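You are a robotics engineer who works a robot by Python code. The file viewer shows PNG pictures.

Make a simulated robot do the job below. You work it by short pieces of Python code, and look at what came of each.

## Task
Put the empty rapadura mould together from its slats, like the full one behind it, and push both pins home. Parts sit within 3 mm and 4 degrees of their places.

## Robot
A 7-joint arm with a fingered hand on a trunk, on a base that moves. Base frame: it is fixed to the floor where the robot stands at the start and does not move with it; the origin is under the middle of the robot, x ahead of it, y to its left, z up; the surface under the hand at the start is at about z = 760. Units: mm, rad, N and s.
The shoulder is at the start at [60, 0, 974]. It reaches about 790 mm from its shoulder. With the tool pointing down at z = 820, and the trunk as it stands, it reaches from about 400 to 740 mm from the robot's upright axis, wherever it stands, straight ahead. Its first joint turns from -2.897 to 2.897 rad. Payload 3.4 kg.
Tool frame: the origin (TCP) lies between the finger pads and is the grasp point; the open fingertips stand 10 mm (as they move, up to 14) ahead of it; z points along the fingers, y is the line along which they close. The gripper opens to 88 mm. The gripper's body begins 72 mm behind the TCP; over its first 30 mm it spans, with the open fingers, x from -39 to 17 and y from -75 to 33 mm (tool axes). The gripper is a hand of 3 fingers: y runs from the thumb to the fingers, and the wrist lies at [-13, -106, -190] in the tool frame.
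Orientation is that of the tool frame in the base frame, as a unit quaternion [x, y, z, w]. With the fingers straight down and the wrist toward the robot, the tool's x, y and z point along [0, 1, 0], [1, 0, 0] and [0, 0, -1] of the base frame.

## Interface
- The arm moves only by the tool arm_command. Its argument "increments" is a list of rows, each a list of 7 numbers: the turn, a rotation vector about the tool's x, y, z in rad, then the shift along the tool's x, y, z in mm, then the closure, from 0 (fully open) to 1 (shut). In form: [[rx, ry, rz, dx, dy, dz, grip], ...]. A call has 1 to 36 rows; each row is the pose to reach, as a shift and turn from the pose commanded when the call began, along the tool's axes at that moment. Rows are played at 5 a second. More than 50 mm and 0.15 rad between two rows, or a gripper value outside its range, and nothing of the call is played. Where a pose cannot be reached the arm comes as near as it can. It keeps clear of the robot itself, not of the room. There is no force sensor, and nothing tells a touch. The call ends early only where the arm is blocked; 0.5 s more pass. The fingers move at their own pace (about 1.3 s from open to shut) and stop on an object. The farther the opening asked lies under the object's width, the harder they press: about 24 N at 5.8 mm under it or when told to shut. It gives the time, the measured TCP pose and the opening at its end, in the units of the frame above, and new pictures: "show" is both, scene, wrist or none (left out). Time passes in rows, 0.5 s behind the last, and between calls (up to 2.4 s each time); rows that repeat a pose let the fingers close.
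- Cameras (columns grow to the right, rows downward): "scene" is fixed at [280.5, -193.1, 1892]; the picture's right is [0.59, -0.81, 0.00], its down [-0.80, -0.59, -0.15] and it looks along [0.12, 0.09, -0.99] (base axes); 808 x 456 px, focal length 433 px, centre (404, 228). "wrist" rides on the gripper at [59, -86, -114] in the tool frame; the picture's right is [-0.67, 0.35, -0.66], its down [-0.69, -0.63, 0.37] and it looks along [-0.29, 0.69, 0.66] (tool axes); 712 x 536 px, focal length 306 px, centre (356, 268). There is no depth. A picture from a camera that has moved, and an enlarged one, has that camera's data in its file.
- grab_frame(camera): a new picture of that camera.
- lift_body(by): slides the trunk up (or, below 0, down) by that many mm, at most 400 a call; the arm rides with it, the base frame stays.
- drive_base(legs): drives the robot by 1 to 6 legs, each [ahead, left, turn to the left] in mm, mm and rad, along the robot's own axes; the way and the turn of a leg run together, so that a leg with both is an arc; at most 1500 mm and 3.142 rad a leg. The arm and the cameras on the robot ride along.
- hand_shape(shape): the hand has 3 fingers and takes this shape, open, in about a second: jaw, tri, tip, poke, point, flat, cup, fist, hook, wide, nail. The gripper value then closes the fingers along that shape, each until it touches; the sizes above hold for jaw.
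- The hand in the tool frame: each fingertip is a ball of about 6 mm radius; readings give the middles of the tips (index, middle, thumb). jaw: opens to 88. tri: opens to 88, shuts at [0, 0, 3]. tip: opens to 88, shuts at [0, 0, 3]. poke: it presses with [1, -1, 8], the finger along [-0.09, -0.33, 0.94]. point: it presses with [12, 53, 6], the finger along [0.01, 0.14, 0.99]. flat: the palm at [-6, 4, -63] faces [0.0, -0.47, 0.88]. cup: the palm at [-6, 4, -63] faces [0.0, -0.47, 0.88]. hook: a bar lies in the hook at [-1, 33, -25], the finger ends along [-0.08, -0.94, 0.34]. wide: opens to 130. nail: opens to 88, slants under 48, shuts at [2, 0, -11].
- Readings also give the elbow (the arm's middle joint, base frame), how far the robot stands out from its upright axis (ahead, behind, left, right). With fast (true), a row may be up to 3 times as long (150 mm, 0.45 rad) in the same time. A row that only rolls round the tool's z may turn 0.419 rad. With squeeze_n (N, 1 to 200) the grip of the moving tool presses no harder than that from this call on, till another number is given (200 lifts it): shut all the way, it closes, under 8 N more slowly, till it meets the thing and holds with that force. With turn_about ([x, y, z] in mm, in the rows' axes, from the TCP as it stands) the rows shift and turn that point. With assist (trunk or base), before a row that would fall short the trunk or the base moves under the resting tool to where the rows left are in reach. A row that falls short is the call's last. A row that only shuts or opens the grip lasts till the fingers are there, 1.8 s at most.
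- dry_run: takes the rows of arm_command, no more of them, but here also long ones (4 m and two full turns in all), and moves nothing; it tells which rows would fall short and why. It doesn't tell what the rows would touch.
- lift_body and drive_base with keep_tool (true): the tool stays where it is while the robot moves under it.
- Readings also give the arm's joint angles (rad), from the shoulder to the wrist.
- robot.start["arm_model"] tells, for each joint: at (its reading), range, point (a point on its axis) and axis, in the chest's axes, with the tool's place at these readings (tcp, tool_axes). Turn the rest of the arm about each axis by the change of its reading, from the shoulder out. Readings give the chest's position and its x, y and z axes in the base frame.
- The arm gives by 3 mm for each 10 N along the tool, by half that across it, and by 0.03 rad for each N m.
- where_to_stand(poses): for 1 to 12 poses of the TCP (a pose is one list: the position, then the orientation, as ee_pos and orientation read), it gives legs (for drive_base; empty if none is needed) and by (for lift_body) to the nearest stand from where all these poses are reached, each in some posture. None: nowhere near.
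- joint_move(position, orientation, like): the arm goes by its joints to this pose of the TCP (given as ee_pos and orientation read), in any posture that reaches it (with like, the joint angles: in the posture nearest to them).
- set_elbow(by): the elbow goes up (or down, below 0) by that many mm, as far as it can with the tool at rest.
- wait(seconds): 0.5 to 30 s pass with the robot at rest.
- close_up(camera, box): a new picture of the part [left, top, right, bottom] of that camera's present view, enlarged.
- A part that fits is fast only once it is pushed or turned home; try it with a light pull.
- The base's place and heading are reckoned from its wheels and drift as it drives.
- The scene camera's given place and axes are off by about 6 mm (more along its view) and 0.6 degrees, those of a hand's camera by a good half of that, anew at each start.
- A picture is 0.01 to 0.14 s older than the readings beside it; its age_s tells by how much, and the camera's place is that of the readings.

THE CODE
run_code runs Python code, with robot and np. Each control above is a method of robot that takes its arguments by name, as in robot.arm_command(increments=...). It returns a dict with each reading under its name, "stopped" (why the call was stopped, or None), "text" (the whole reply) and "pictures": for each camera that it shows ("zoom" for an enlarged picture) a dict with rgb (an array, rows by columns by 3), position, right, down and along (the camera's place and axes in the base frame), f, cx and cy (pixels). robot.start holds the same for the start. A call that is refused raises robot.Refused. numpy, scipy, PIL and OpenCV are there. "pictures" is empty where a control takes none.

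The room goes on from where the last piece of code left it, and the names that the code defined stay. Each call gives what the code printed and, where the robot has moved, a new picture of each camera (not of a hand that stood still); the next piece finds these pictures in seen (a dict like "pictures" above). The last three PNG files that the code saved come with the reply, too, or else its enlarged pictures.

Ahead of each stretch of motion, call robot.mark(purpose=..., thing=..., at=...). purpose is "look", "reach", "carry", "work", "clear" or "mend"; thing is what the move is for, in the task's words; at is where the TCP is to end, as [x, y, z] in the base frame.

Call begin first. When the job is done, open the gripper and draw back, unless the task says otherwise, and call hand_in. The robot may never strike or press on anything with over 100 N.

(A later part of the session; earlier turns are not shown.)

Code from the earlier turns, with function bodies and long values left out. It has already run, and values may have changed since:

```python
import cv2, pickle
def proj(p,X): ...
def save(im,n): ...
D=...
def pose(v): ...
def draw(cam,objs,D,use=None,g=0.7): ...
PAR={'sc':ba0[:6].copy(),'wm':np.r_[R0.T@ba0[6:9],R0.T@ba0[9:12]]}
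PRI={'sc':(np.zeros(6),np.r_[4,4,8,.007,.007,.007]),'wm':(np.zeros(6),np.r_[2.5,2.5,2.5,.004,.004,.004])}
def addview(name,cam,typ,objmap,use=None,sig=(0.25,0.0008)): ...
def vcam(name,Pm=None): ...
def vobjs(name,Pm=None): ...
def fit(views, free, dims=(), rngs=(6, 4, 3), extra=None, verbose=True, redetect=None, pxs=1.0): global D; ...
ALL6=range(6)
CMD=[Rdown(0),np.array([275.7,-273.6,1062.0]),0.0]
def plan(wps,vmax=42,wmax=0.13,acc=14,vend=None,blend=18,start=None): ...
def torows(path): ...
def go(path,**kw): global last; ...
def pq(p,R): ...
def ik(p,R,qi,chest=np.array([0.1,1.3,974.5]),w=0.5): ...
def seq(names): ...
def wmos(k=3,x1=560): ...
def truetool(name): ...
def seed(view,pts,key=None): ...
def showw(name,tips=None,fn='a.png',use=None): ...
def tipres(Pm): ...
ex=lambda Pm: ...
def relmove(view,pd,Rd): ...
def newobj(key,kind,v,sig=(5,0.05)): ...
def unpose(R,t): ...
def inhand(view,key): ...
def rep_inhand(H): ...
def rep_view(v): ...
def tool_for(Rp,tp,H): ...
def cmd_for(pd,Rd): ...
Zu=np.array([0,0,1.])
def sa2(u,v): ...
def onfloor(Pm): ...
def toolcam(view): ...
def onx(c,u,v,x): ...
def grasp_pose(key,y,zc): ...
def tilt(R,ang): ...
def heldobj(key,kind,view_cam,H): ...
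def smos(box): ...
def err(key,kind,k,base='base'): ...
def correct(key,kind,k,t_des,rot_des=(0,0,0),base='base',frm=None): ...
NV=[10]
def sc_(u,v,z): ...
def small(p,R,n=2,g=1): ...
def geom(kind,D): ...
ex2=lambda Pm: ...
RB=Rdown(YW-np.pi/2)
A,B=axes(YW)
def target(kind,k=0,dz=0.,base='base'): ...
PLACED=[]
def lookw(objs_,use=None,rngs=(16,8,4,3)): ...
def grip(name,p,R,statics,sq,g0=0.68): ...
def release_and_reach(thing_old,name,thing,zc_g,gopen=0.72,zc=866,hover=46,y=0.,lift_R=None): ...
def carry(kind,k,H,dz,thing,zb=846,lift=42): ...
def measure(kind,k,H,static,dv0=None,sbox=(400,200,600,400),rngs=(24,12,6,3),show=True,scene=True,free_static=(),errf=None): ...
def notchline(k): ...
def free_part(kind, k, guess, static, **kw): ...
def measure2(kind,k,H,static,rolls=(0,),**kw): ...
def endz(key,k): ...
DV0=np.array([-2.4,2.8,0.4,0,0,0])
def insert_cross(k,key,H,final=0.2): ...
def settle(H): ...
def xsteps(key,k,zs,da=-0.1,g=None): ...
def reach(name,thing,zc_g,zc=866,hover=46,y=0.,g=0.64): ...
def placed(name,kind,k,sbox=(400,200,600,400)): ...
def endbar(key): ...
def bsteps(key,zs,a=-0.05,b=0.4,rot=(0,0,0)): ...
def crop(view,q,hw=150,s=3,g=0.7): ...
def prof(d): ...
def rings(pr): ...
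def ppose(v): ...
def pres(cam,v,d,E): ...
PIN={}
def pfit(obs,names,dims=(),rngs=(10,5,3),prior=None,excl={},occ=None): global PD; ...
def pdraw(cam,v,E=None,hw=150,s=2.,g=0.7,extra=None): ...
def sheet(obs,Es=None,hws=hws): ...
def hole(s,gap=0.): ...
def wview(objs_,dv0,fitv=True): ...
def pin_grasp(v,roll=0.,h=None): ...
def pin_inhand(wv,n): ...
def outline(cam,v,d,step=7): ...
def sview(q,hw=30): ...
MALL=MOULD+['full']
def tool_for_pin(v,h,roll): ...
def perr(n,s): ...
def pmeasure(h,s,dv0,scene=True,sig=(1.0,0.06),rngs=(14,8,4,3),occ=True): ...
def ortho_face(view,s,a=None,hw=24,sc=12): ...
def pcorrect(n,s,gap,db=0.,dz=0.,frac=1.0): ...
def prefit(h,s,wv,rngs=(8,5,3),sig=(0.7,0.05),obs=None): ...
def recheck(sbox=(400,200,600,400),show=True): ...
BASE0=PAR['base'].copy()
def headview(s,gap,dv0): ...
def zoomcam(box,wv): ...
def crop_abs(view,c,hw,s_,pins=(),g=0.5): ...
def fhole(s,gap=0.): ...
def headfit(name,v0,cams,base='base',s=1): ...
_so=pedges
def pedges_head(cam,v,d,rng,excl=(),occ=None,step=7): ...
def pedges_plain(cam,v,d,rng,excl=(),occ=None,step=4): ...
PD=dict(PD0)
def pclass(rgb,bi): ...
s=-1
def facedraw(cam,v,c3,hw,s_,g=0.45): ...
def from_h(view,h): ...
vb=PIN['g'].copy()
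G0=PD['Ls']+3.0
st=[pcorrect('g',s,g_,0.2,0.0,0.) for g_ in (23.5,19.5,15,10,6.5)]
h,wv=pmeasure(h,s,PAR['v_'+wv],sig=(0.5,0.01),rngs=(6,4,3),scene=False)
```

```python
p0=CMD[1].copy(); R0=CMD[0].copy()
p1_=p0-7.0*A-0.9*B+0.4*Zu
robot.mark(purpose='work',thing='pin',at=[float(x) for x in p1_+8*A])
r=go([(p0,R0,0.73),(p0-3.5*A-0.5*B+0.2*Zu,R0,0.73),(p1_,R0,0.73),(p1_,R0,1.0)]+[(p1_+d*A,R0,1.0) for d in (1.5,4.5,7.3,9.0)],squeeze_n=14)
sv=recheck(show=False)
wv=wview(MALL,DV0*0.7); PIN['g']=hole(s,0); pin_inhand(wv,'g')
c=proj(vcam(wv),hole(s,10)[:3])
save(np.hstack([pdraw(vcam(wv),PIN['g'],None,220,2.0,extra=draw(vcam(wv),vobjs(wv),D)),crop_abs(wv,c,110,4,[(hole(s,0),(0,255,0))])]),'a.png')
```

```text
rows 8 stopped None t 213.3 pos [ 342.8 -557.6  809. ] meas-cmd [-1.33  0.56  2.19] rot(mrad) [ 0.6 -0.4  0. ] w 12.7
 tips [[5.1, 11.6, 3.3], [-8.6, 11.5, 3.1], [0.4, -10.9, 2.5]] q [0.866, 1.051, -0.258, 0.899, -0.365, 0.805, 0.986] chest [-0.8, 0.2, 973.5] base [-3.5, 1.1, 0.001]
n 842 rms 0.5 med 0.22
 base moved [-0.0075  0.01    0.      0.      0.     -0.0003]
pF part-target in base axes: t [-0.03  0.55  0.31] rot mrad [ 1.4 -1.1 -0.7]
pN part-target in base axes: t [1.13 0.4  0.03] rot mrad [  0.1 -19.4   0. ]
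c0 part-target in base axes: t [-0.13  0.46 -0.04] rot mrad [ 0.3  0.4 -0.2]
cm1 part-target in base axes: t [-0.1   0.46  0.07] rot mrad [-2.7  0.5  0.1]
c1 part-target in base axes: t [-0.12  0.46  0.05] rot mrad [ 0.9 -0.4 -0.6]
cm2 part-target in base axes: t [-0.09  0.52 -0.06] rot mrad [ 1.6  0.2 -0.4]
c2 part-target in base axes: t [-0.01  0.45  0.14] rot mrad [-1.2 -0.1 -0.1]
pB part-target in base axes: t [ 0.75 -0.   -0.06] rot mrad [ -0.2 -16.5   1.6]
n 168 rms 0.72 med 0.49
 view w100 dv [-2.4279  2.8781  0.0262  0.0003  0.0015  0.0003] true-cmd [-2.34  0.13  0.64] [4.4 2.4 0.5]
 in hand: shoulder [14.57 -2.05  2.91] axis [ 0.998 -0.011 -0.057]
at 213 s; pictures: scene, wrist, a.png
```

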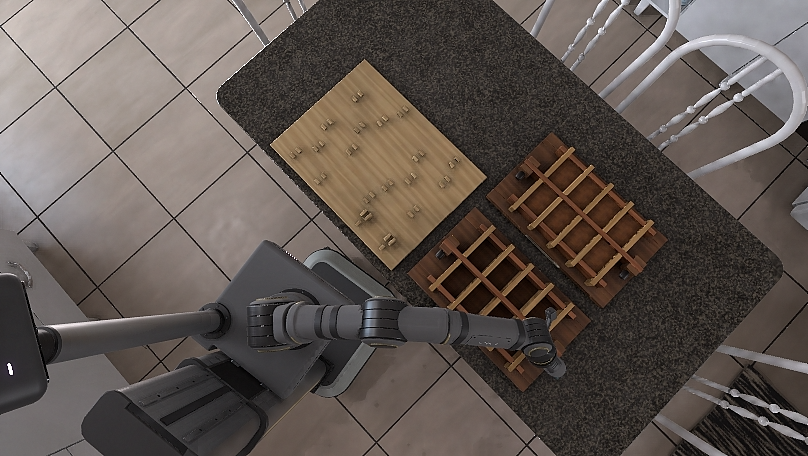

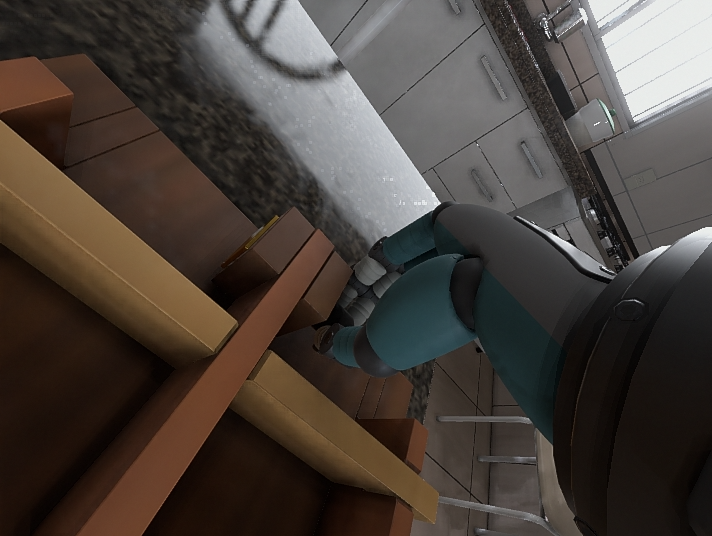

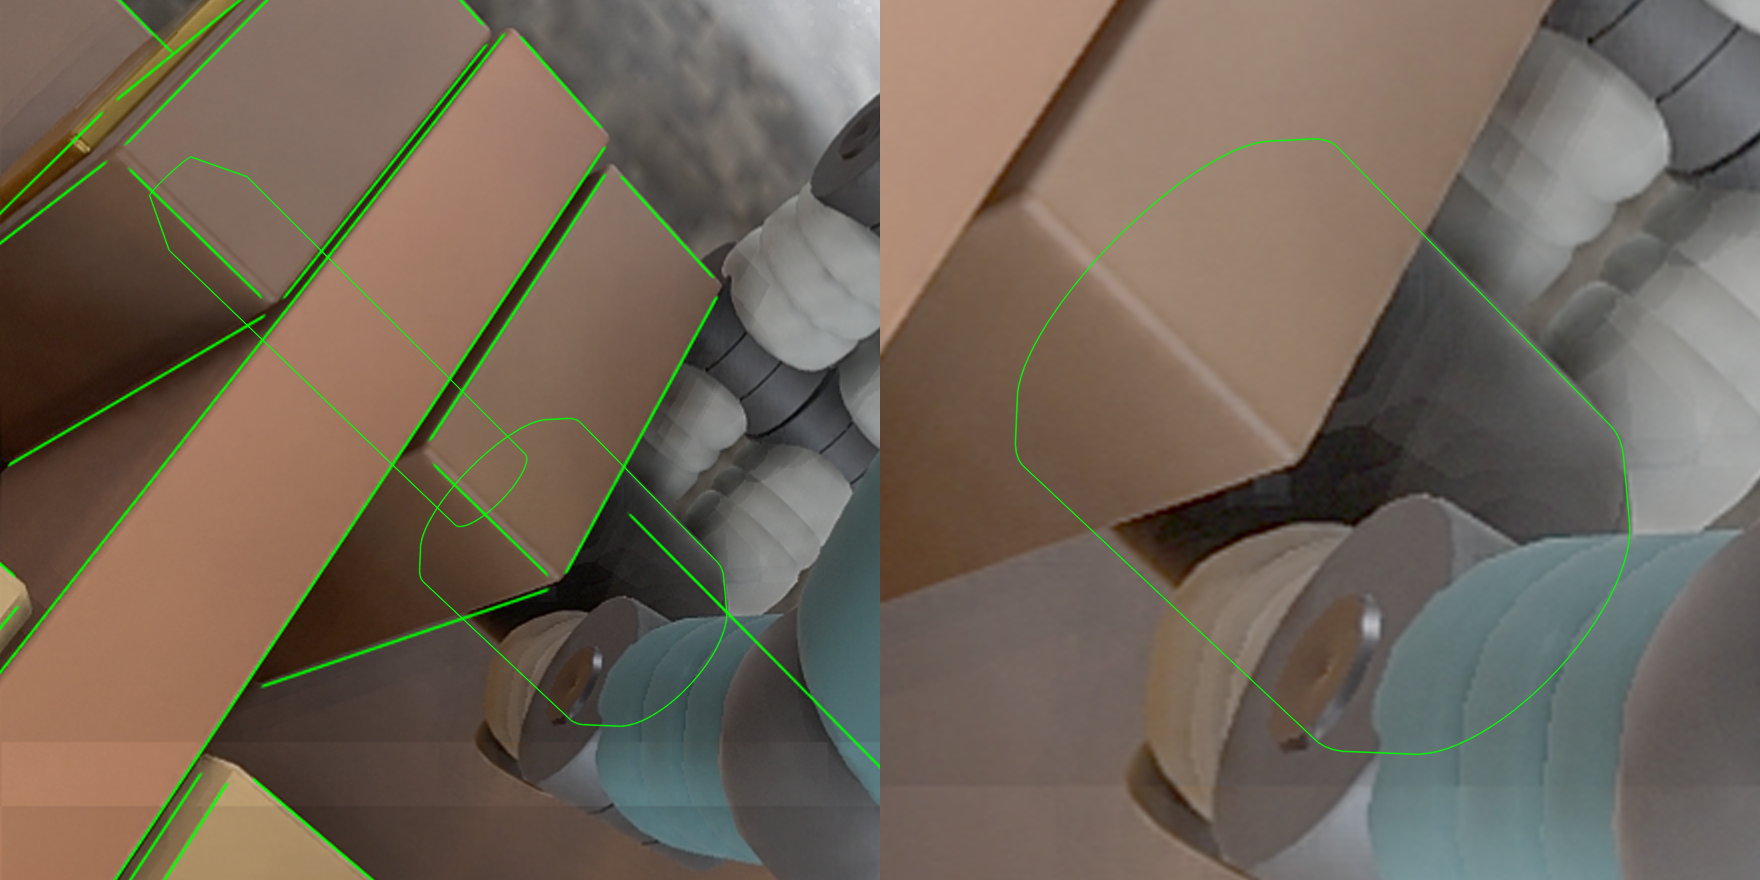

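```python
p0=CMD[1].copy(); w_home=wv
r=go([(p0+1.6*A,R0,1.0),(p0+1.6*A,R0,1.0)])
wv=wview(MALL,DV0*0.7); PIN['g']=hole(s,0); pin_inhand(wv,'g'); w_press=wv
im0=crop_abs(wv,c,110,4,[(hole(s,0),(0,255,0))])
robot.mark(purpose='work',thing='pin',at=[float(x) for x in p0-4.5*A])
r=go([(p0-0.5*A,R0,1.0),(p0-1.2*A,R0,1.0),(p0-3*A,R0,1.0),(p0-4.5*A,R0,1.0)],squeeze_n=2)
wv=wview(MALL,DV0*0.7); PIN['g']=hole(s,0); pin_inhand(wv,'g')
save(np.hstack([im0,crop_abs(wv,c,110,4,[(hole(s,0),(0,255,0))])]),'a.png')
```

```text
rows 2 stopped None t 213.7 pos [ 343.8 -559.3  807.2] meas-cmd [-1.91 -0.87  0.39] rot(mrad) [ 0.6 -0.4  0. ] w 12.6
 tips [[5.1, 11.6, 3.3], [-8.6, 11.5, 3.1], [-0.9, -12.3, 1.9]] q [0.866, 1.056, -0.258, 0.888, -0.365, 0.81, 0.986] chest [-1.0, 0.3, 973.5] base [-3.5, 1.1, 0.001]
n 168 rms 0.72 med 0.46
 view w101 dv [-0.5454  2.0967  0.2324  0.0008  0.0012 -0.001 ] true-cmd [-2.94  0.19  0.74] [4.4 2.8 0.3]
 in hand: shoulder [13.58 -2.09  3.07] axis [ 0.998 -0.011 -0.058]
rows 4 stopped None t 215.1 pos [ 339.7 -558.1  807.8] meas-cmd [ 0.   -0.69  0.99] rot(mrad) [ 0.7 -0.4  2. ] w 12.9
 tips [[5.7, 13.2, 3.0], [-8.6, 11.5, 3.1], [1.0, -13.6, 2.2]] q [0.866, 1.035, -0.262, 0.929, -0.367, 0.787, 0.986] chest [-0.4, 0.1, 973.5] base [-3.4, 1.1, 0.001]
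n 171 rms 0.72 med 0.51
 view w102 dv [-0.8405  3.3956  0.6152 -0.0004 -0.0012 -0.0003] true-cmd [-0.56 -0.03  0.61] [3.4 1.7 2.2]
 in hand: shoulder [17.29 -1.91  2.74] axis [ 0.998 -0.009 -0.057]
at 215 s; pictures: scene, wrist, a.png
```

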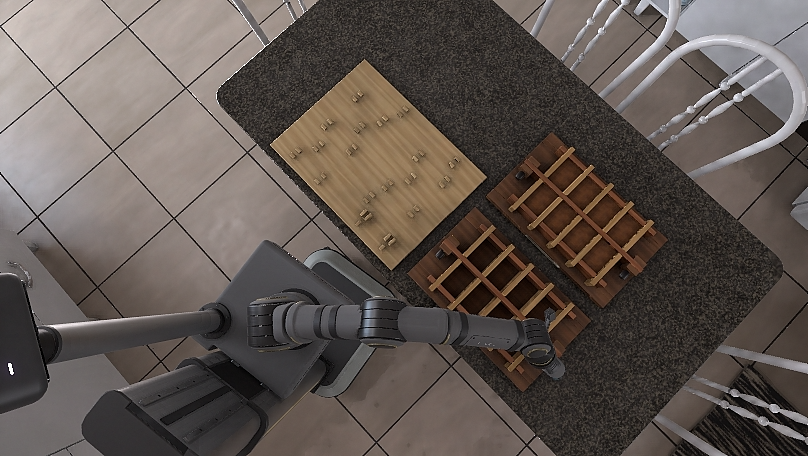

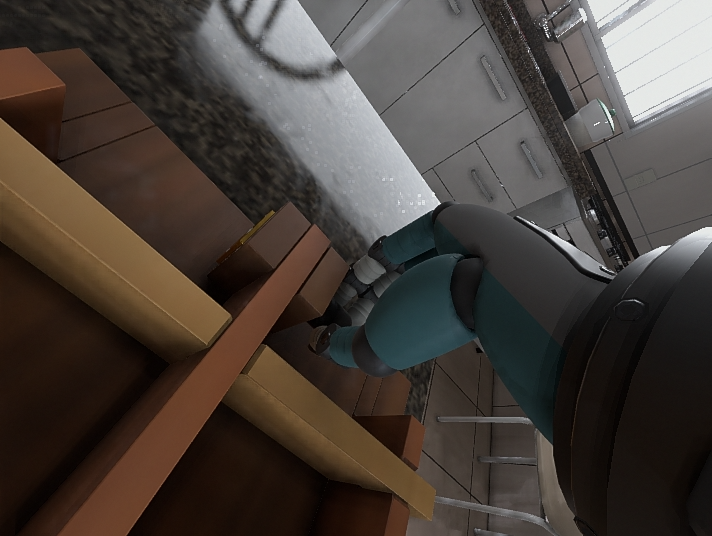

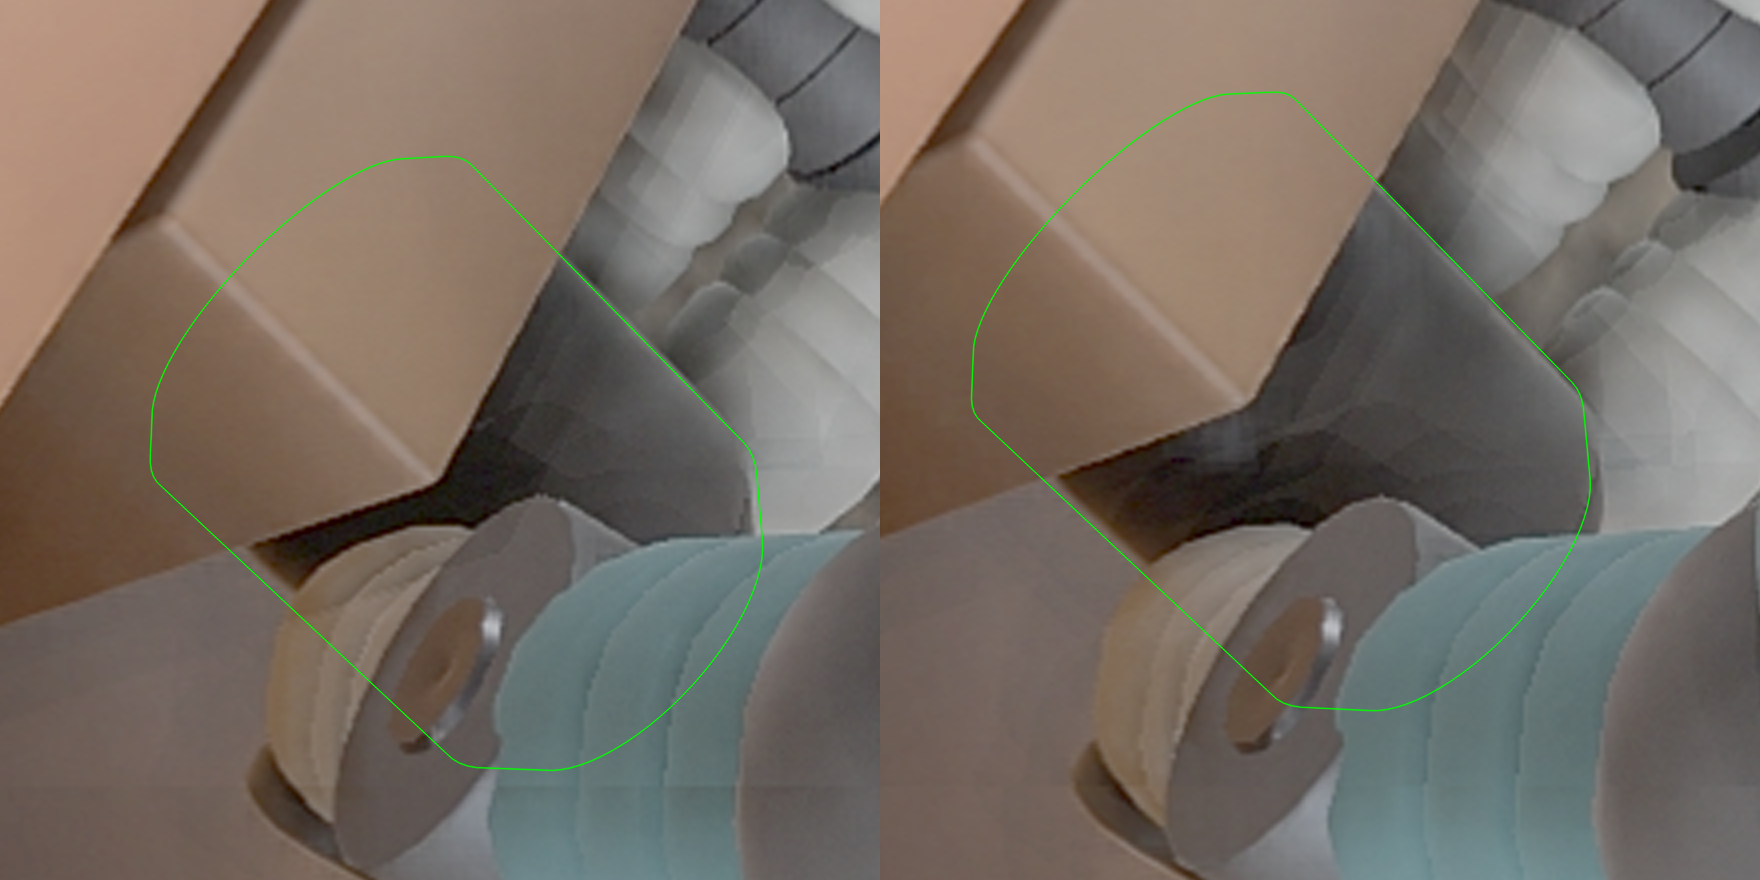

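```python
p0=CMD[1].copy()
robot.mark(purpose='work',thing='pin',at=[float(x) for x in p0+3.5*A])
r=go([(p0+1.8*A,R0,1.0),(p0+3.6*A,R0,1.0)],squeeze_n=5)
wv=wview(MALL,DV0*0.7); PIN['g']=hole(s,0); pin_inhand(wv,'g')
im0=crop_abs(wv,c,110,4,[(hole(s,0),(0,255,0))])
robot.mark(purpose='clear',thing='pin',at=[float(x) for x in p0+3.6*A+45*Zu-20*A])
r=go([(p0+3.6*A,R0,0.72)])
wv=wview(MALL,DV0*0.7); PIN['g']=hole(s,0); pin_inhand(wv,'g')
save(np.hstack([im0,crop_abs(wv,c,110,4,[(hole(s,0),(0,255,0))])]),'a.png')
```

```text
rows 2 stopped None t 215.9 pos [ 343.  -559.5  808.7] meas-cmd [-0.24 -1.49  1.89] rot(mrad) [-1.1  1.8  2.1] w 10.8
 tips [[5.1, 12.0, 4.2], [-10.0, 10.1, 2.7], [-0.9, -12.4, 2.7]] q [0.866, 1.049, -0.26, 0.901, -0.365, 0.803, 0.984] chest [-0.7, 0.2, 973.5] base [-3.5, 1.1, 0.001]
n 168 rms 0.72 med 0.43
 view w103 dv [-2.2476  2.1488 -0.0254  0.0002  0.0025 -0.0016] true-cmd [-1.63 -0.18  1.11] [4.  1.9 1.1]
 in hand: shoulder [14.75 -2.24  3.38] axis [ 0.998 -0.01  -0.057]
rows 1 stopped None t 217.3 pos [ 342.7 -558.9  808.6] meas-cmd [-0.54 -0.89  1.79] rot(mrad) [-1.3 -0.2  4.1] w 21.6
 tips [[4.8, 17.8, 4.7], [-10.7, 18.0, 3.3], [-0.2, -18.4, 3.2]] q [0.866, 1.051, -0.258, 0.899, -0.365, 0.801, 0.984] chest [-0.5, -0.1, 973.5] base [-3.5, 1.1, 0.001]
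n 168 rms 0.72 med 0.41
 view w104 dv [-1.8923  2.0194  1.9731  0.0026  0.002  -0.0002] true-cmd [-0.64 -0.48  0.43] [3.5 1.6 1.9]
 in hand: shoulder [13.68 -2.34  2.76] axis [ 0.998 -0.009 -0.057]
at 217 s; pictures: scene, wrist, a.png
```

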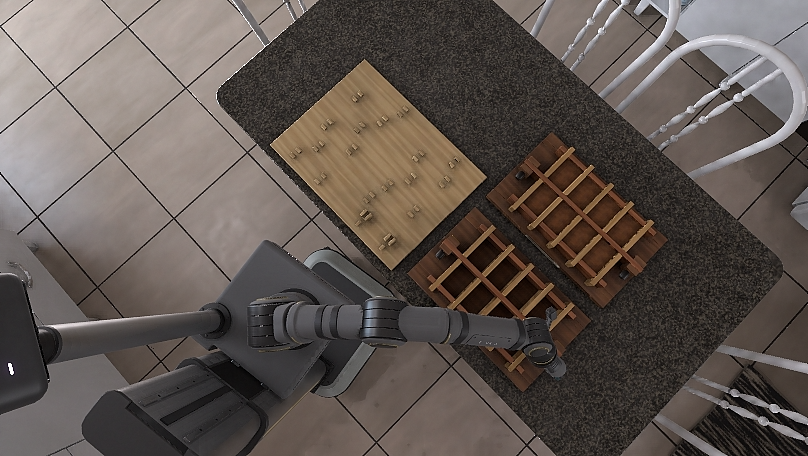

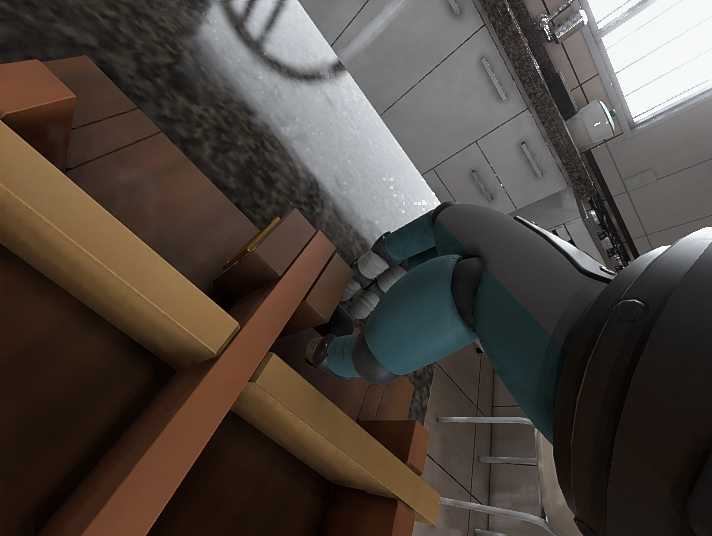

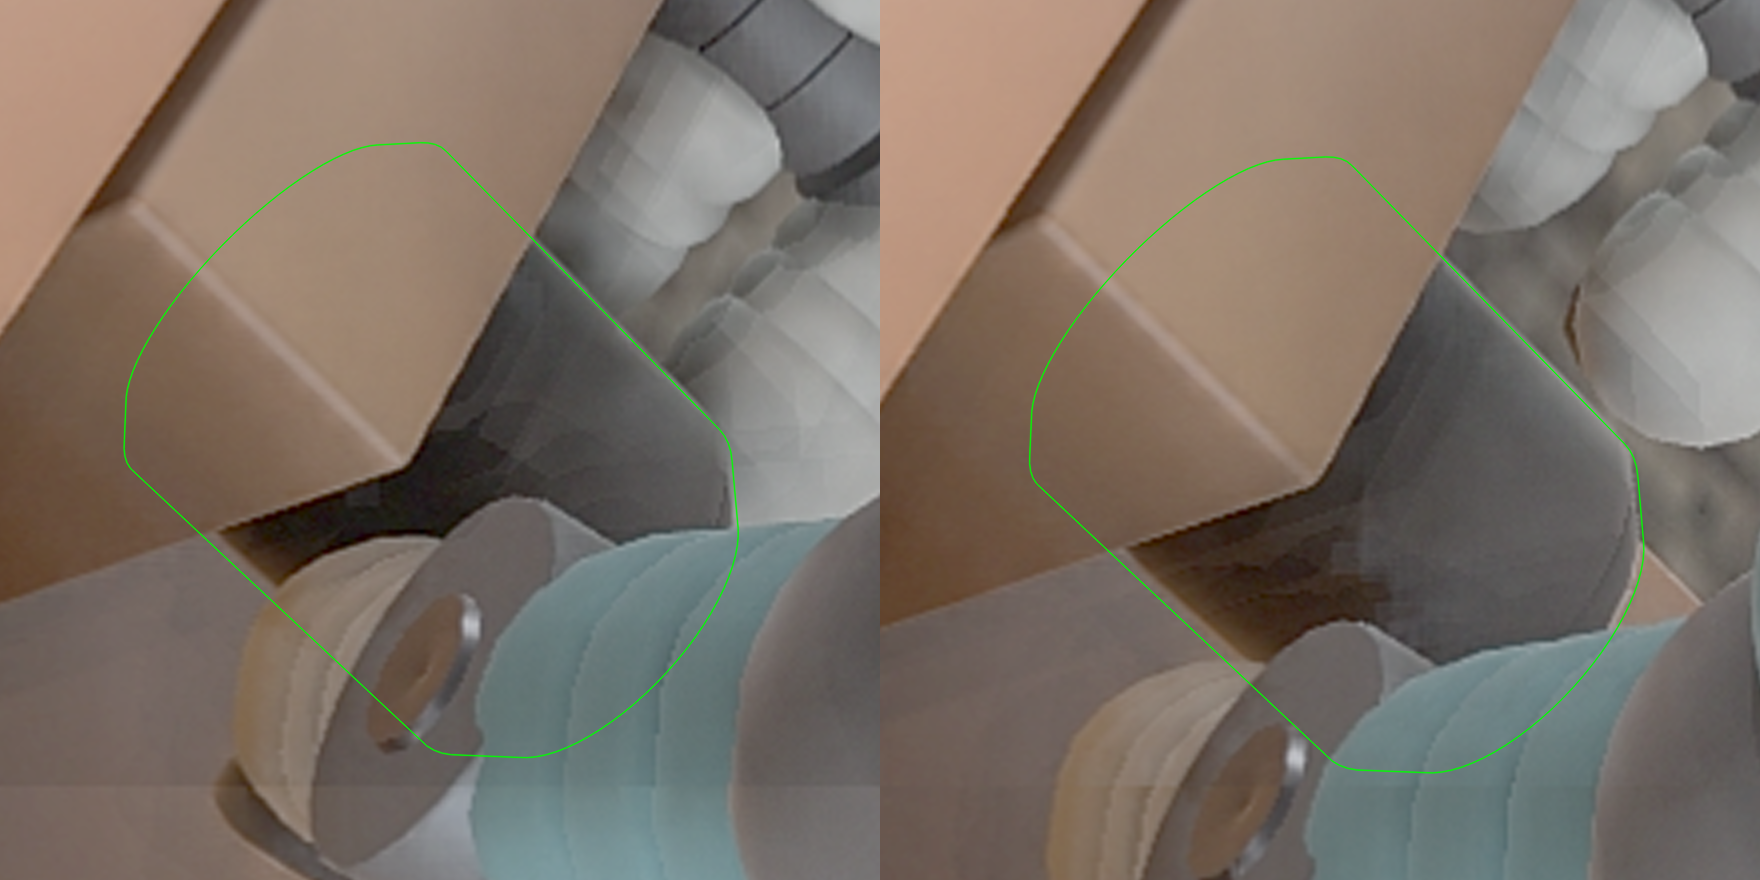

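```python
p0=CMD[1].copy(); R0=CMD[0].copy(); s=1
BIAS=[np.array([-1.2,-0.1,0.6]),np.array([0.001,-0.004,-0.002])]
hL=(np.array([15.3,-2.0,3.0]),np.array([1.,0,0]))
pg_,Rg_=cmd_for(*tool_for_pin(hole(1),hL,-0.22)); zc=852
path=plan([(p0+22*Zu-2*A,R0,0.72,22),(np.r_[p0[:2],zc]-4*A,R0,0.70),(np.r_[pg_[:2],zc]-2*A,Rg_,0.70),(pg_+24*Zu-1*A,Rg_,0.70,16)],blend=[0,16,14],vmax=44,wmax=0.14)
print(len(path),robot.dry_run(increments=torows(path))['text'][:40])
robot.mark(purpose='reach',thing='pin',at=[float(x) for x in pg_])
r=go(path)
sv=recheck(show=False)
wv=wview(MALL,DV0); cw=vcam(wv); PIN['g']=hole(1); pin_inhand(wv,'g')
pedges=pedges_plain
cs=sview(hole(-1)[:3]); PIN['R']=hole(-1)
pfit([(cs,'R','s')],['R'],rngs=(4,3,2),prior=lambda P_:[(P_['R'][2]-hole(-1)[2])/0.3,P_['R'][4]/0.02])
Rb,tb=pose(PAR['base']); R_,t_=ppose(PIN['R']); print('right',(Rb.T@(t_-hole(-1)[:3])).round(2),((Rb.T@R_[:,0])[1:]*1000).round(0))
pedges=_so
save(np.hstack([pdraw(cw,hole(1),None,200,2.2,g=0.55),pdraw(cs,hole(-1),None,80,5.5,g=0.55)]),'a.png')
```

```text
13 every row is in reach
fingertips at the 
rows 13 stopped None t 220.4 pos [ 402.1 -201.4  831.2] meas-cmd [0.31 0.74 0.73] rot(mrad) [-4.   0.1 -0.6] w 23.6
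 tips [[4.8, 17.8, 4.7], [-8.8, 19.7, 4.3], [0.5, -20.5, 2.9]] q [-0.288, 0.421, -0.494, 2.042, -0.88, 0.946, 2.182] chest [0.1, 0.7, 972.7] base [-3.5, 1.1, 0.001]
n 1021 rms 0.47 med 0.21
 base moved [-0.0006 -0.0013  0.      0.      0.      0.0001]
pF part-target in base axes: t [-0.04  0.55  0.4 ] rot mrad [ 2.1 -1.1 -0.6]
pN part-target in base axes: t [1.64 0.43 0.04] rot mrad [  0.1 -31.    0. ]
c0 part-target in base axes: t [-0.14  0.45 -0.02] rot mrad [ 0.   0.5 -0.6]
cm1 part-target in base axes: t [-0.19  0.5   0.1 ] rot mrad [-1.3  0.8  0. ]
c1 part-target in base axes: t [-0.13  0.44  0.08] rot mrad [ 1.1 -0.5 -0.6]
cm2 part-target in base axes: t [-0.13  0.47 -0.05] rot mrad [-0.5  0.2 -0.4]
c2 part-target in base axes: t [0.03 0.44 0.17] rot mrad [-0.5 -0.2  0.2]
pB part-target in base axes: t [ 0.82  0.14 -0.06] rot mrad [ -0.3 -16.6   0.9]
n 557 rms 0.62 med 0.36
 view w106 dv [-1.1254  2.8093  0.0906 -0.0009 -0.0002 -0.002 ] true-cmd [-0.64  1.08  1.34] [-1.6  0.5  0.6]
 in hand: shoulder [16.04 -6.2  27.35] axis [ 1.     0.003 -0.003]
n [40] rms 0.75 sd [0.136 0.281 0.3   0.022 0.018]
right [-0.5  -0.2  -0.03] [49. 12.]
at 220 s; pictures: scene, wrist, a.png
```

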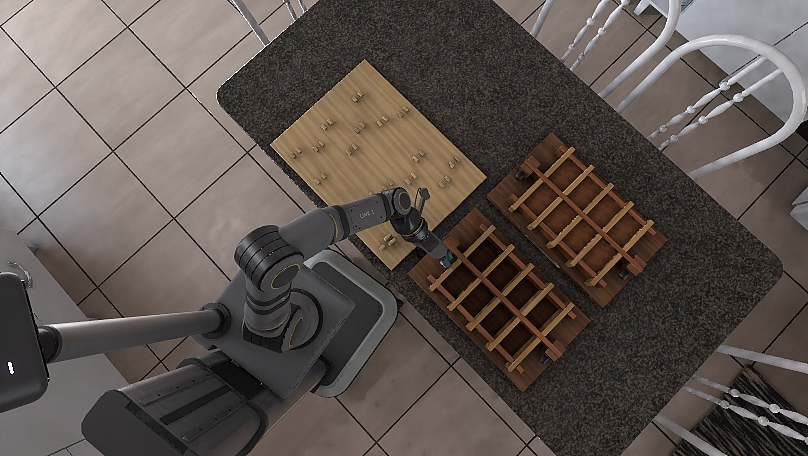

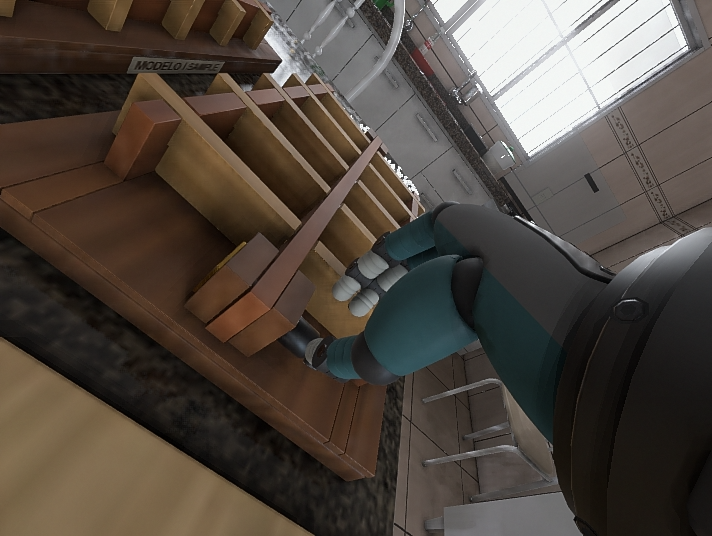

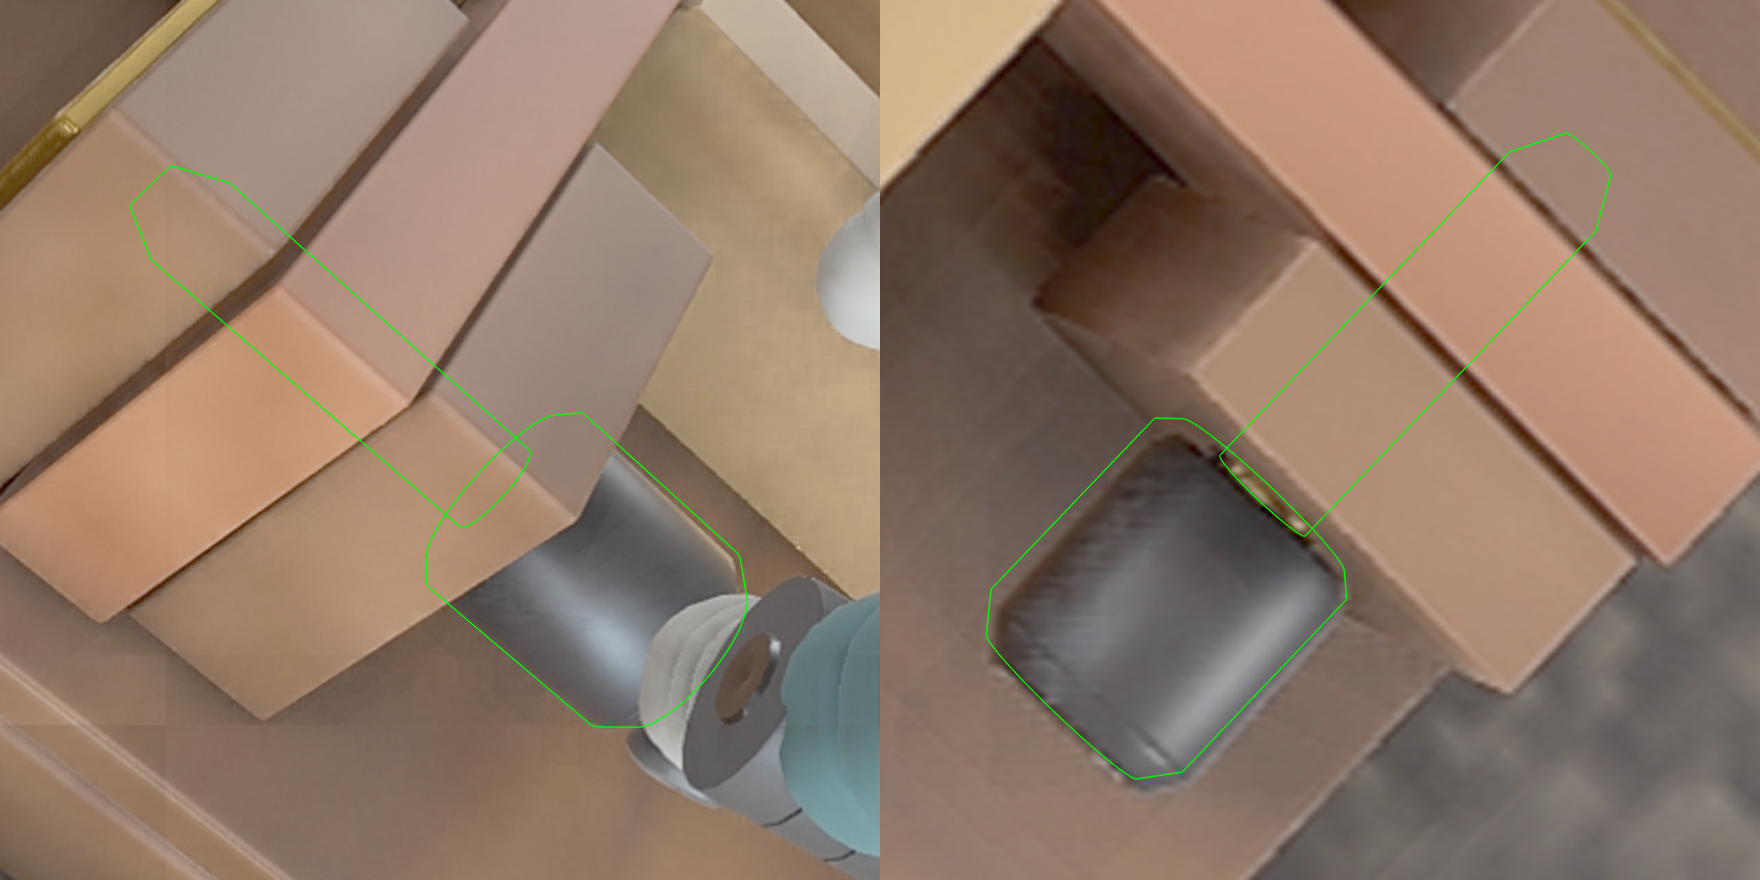

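```python
hL=(np.array([15.2,-1.9,2.9]),np.array([1.,0,0]))
p,R=relmove(wv,*tool_for_pin(hole(1),hL,-0.22)); print(p,CMD[1])
robot.mark(purpose='reach',thing='pin',at=[float(x) for x in p])
r=go(plan([(p,R,0.71,14)],acc=8)+[(p,R,1.0)],squeeze_n=8)
wv=wview(MALL,DV0*0.7); PIN['g']=hole(1,0); pin_inhand(wv,'g'); c=proj(vcam(wv),hole(1,10)[:3])
im0=crop_abs(wv,c,110,4,[(hole(1,0),(0,255,0))])
robot.mark(purpose='work',thing='pin',at=[float(x) for x in p+3*A])
r=go([(p+1.5*A,R,1.0),(p+3.0*A,R,1.0)],squeeze_n=14)
wv=wview(MALL,DV0*0.7); PIN['g']=hole(1,0); pin_inhand(wv,'g')
save(np.hstack([im0,crop_abs(wv,c,110,4,[(hole(1,0),(0,255,0))])]),'a.png')
```

```text
[ 402.306  -203.4387  805.6108] [ 401.7919 -202.1449  830.4708]
rows 5 stopped None t 223.3 pos [ 402.5 -203.4  807.3] meas-cmd [0.19 0.04 1.69] rot(mrad) [-3.1 -1.7  2.5] w 9.9
 tips [[5.2, 11.7, 3.7], [-9.1, 10.6, 2.7], [0.5, -13.5, 2.8]] q [-0.278, 0.49, -0.492, 2.044, -0.883, 0.885, 2.232] chest [-0.0, 0.9, 972.7] base [-3.5, 1.1, 0.001]
n 506 rms 0.65 med 0.41
 view w107 dv [-2.1279  1.9258 -0.0788 -0.0001 -0.0006 -0.0009] true-cmd [-0.82  0.41  1.85] [ 1.1 -2.6  2.8]
 in hand: shoulder [15.26 -2.65  3.3 ] axis [1.    0.002 0.003]
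rows 2 stopped None t 224.0 pos [ 403.4 -203.2  807.5] meas-cmd [-1.86  0.74  1.89] rot(mrad) [-1.1 -2.1  0.5] w 9.3
 tips [[4.9, 10.9, 2.5], [-9.7, 9.8, 3.3], [-0.7, -12.8, 3.3]] q [-0.274, 0.497, -0.49, 2.035, -0.876, 0.888, 2.227] chest [-0.9, 1.0, 973.4] base [-3.6, 1.1, 0.001]
n 511 rms 0.64 med 0.39
 view w108 dv [-2.685   2.126   0.0018 -0.0014 -0.0008 -0.0015] true-cmd [-3.29  0.42  1.59] [ 0.7 -0.9  0.5]
 in hand: shoulder [14.69 -3.02  2.93] axis [ 1.    -0.     0.001]
at 224 s; pictures: scene, wrist, a.png
```

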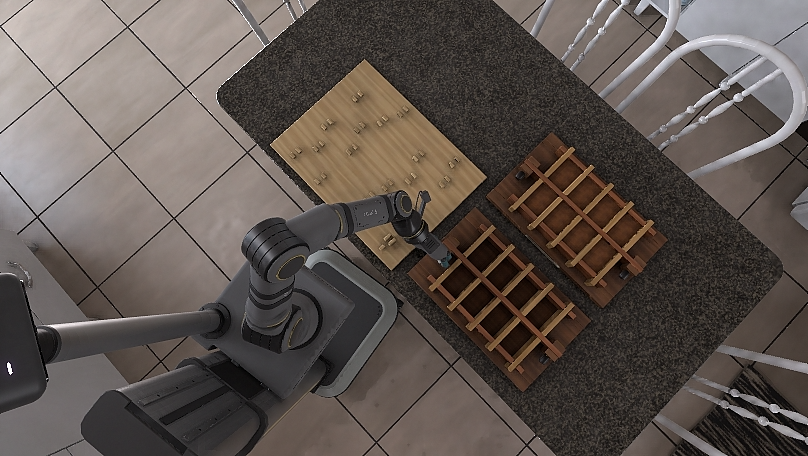

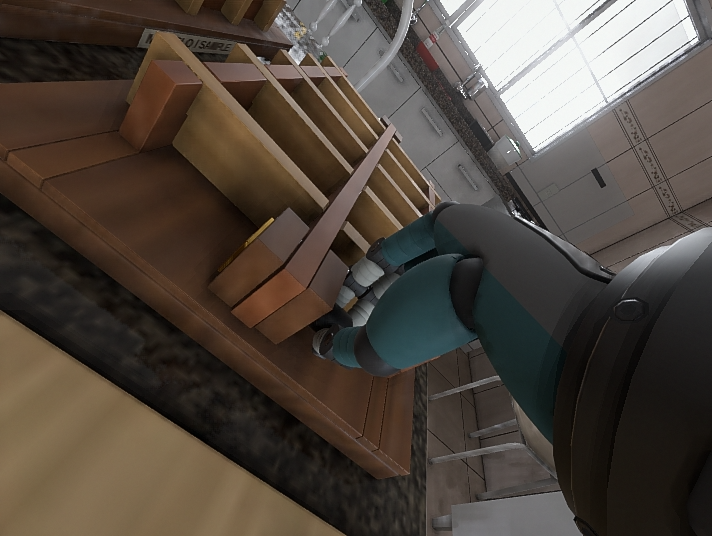

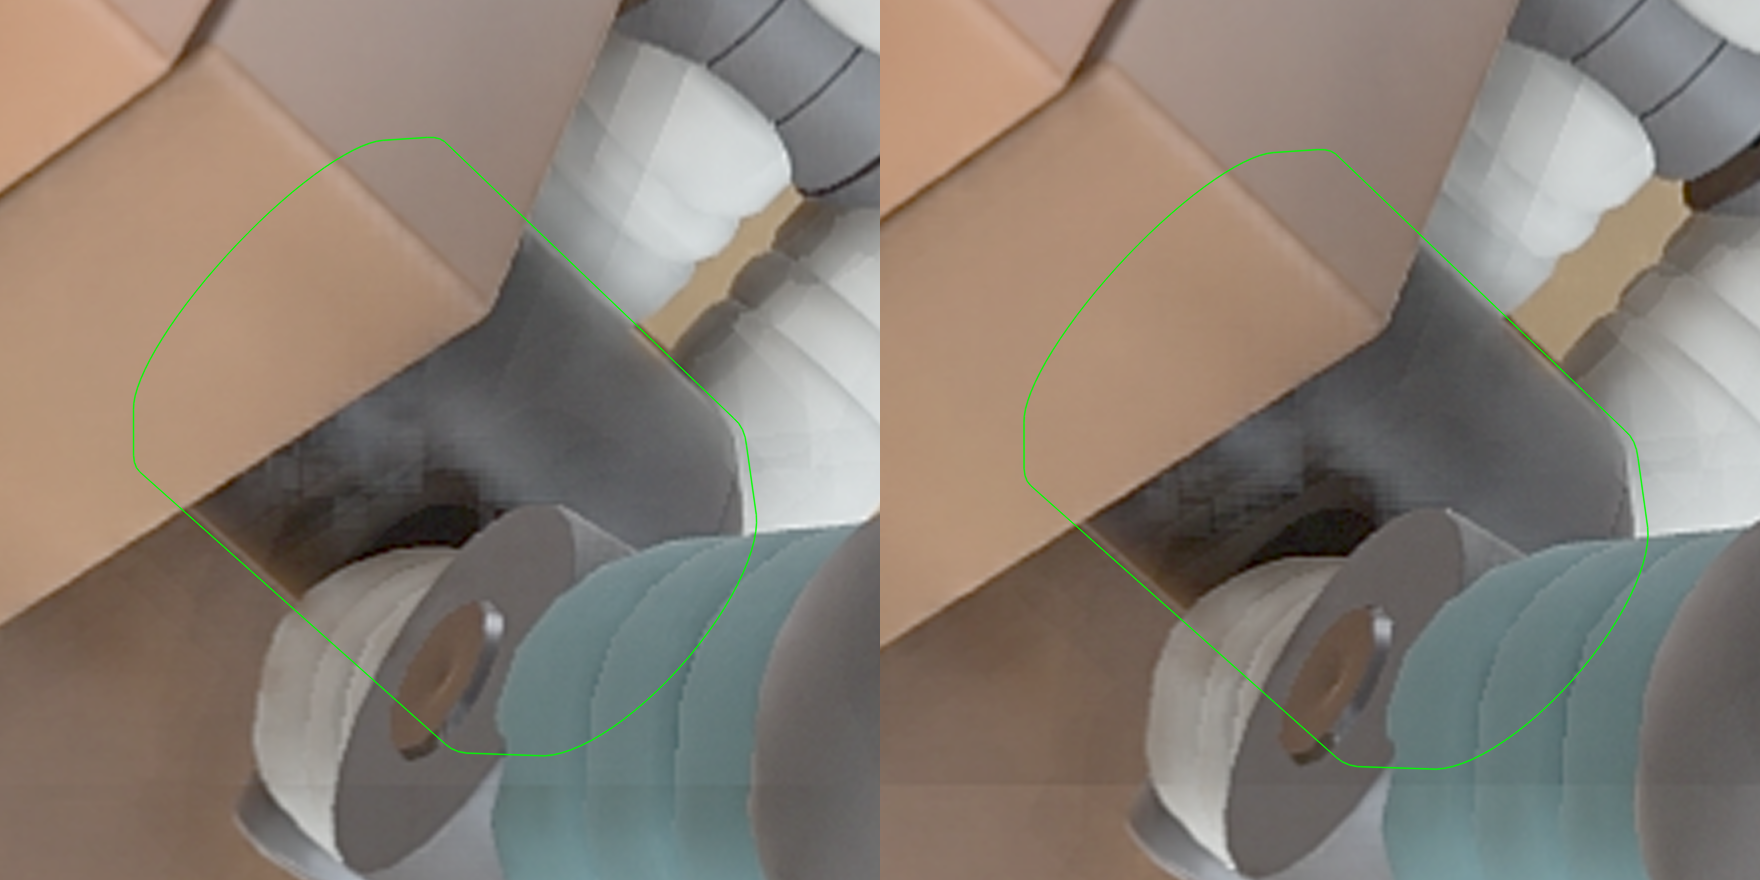

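```python
p0=CMD[1].copy()-2.0*A; R0=CMD[0].copy()
pe=np.array([335.,-110.,885.])
robot.mark(purpose='clear',thing='pin',at=[float(x) for x in pe])
r=go([(p0,R0,1.0),(p0,R0,0.70)])
path=plan([(p0+24*Zu-2*A,R0,0.70,22),(p0+46*Zu-8*A,R0,0.6),(pe,RB,0.3)],blend=[0,18],vmax=40,wmax=0.13)
print(len(path),robot.dry_run(increments=torows(path))['text'][:40])
r=go(path)
for n,kd,kk in PLACED: PAR[n]=unpose(*target(kd,kk))
NV[0]+=1; sv=f'sp{NV[0]}'; names=[p_[0] for p_ in PLACED]
for n in names: PRI[n]=(PAR[n].copy(),np.r_[2,2,2,0.02,0.03,0.02])
addview(sv,smos([400,200,600,400]),'s',['base']+names)
wv=wview(MALL,DV0)
fr={n:ALL6 for n in names}; fr['base']=[0,1,5]; fr['v_'+wv]=ALL6
fit([sv,wv],fr,rngs=(6,3)); print('base moved since the slats went in',(PAR['base']-BASE0).round(3))
for n,kd,kk in PLACED: print(n,end=''); err(n,kd,kk)
save(draw(vcam(sv),vobjs(sv),D),'b.png')
save(cv2.resize(draw(vcam(wv),vobjs(wv),D),None,fx=0.7,fy=0.7,interpolation=cv2.INTER_AREA),'a.png')
```

```text
rows 2 stopped None t 225.4 pos [ 403.5 -204.6  806.6] meas-cmd [ 0.21 -0.99  0.99] rot(mrad) [-3.  -3.7  2.9] w 26.5
 tips [[5.0, 19.2, 4.7], [-9.8, 18.8, 2.7], [1.0, -21.4, 2.3]] q [-0.276, 0.496, -0.492, 2.039, -0.881, 0.881, 2.231] chest [-0.8, -0.6, 974.5] base [-3.5, 1.1, 0.001]
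7 every row is in reach
fingertips at the 
rows 7 stopped None t 227.3 pos [ 334.5 -111.7  884.8] meas-cmd [-0.5 -1.7 -0.2] rot(mrad) [-4.3 -3.6  2.9] w 59.8
 tips [[5.0, 36.3, 2.4], [-8.9, 36.2, 3.3], [-0.4, -36.6, 2.4]] q [-0.415, -0.094, -0.417, 2.307, -0.749, 1.168, 2.131] chest [-1.2, -0.5, 974.5] base [-3.5, 1.1, 0.001]
n 648 rms 0.54 med 0.37
 view w110 dv [-2.9257  2.569   0.6065 -0.0026 -0.0004 -0.0027] true-cmd [-1.69 -0.87 -0.24] [-3.  -2.1  3.2]
n 1695 rms 0.49 med 0.26
base moved since the slats went in [ 0.024 -0.068  0.     0.     0.    -0.   ]
pF part-target in base axes: t [ 0.36  0.52 -0.17] rot mrad [-1.8 -8.  -1.4]
pN part-target in base axes: t [-0.16  0.43  0.13] rot mrad [-4.3  6.   0.5]
c0 part-target in base axes: t [-0.15  0.5  -0.25] rot mrad [ 0.2  0.2 -0.1]
cm1 part-target in base axes: t [-0.16  0.54 -0.09] rot mrad [-0.7 -0.   0.6]
c1 part-target in base axes: t [-0.25  0.58 -0.55] rot mrad [ 4.3  0.6 -0.2]
cm2 part-target in base axes: t [-0.13  0.58  0.1 ] rot mrad [-0.5  0.9 -0.3]
c2 part-target in base axes: t [ 0.06  0.62 -0.73] rot mrad [ 3.1 -0.1  0.5]
pB part-target in base axes: t [ 0.72 -0.28 -0.74] rot mrad [ -1.  -11.3   1.4]
at 227 s; pictures: scene, wrist, b.png, a.png
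```

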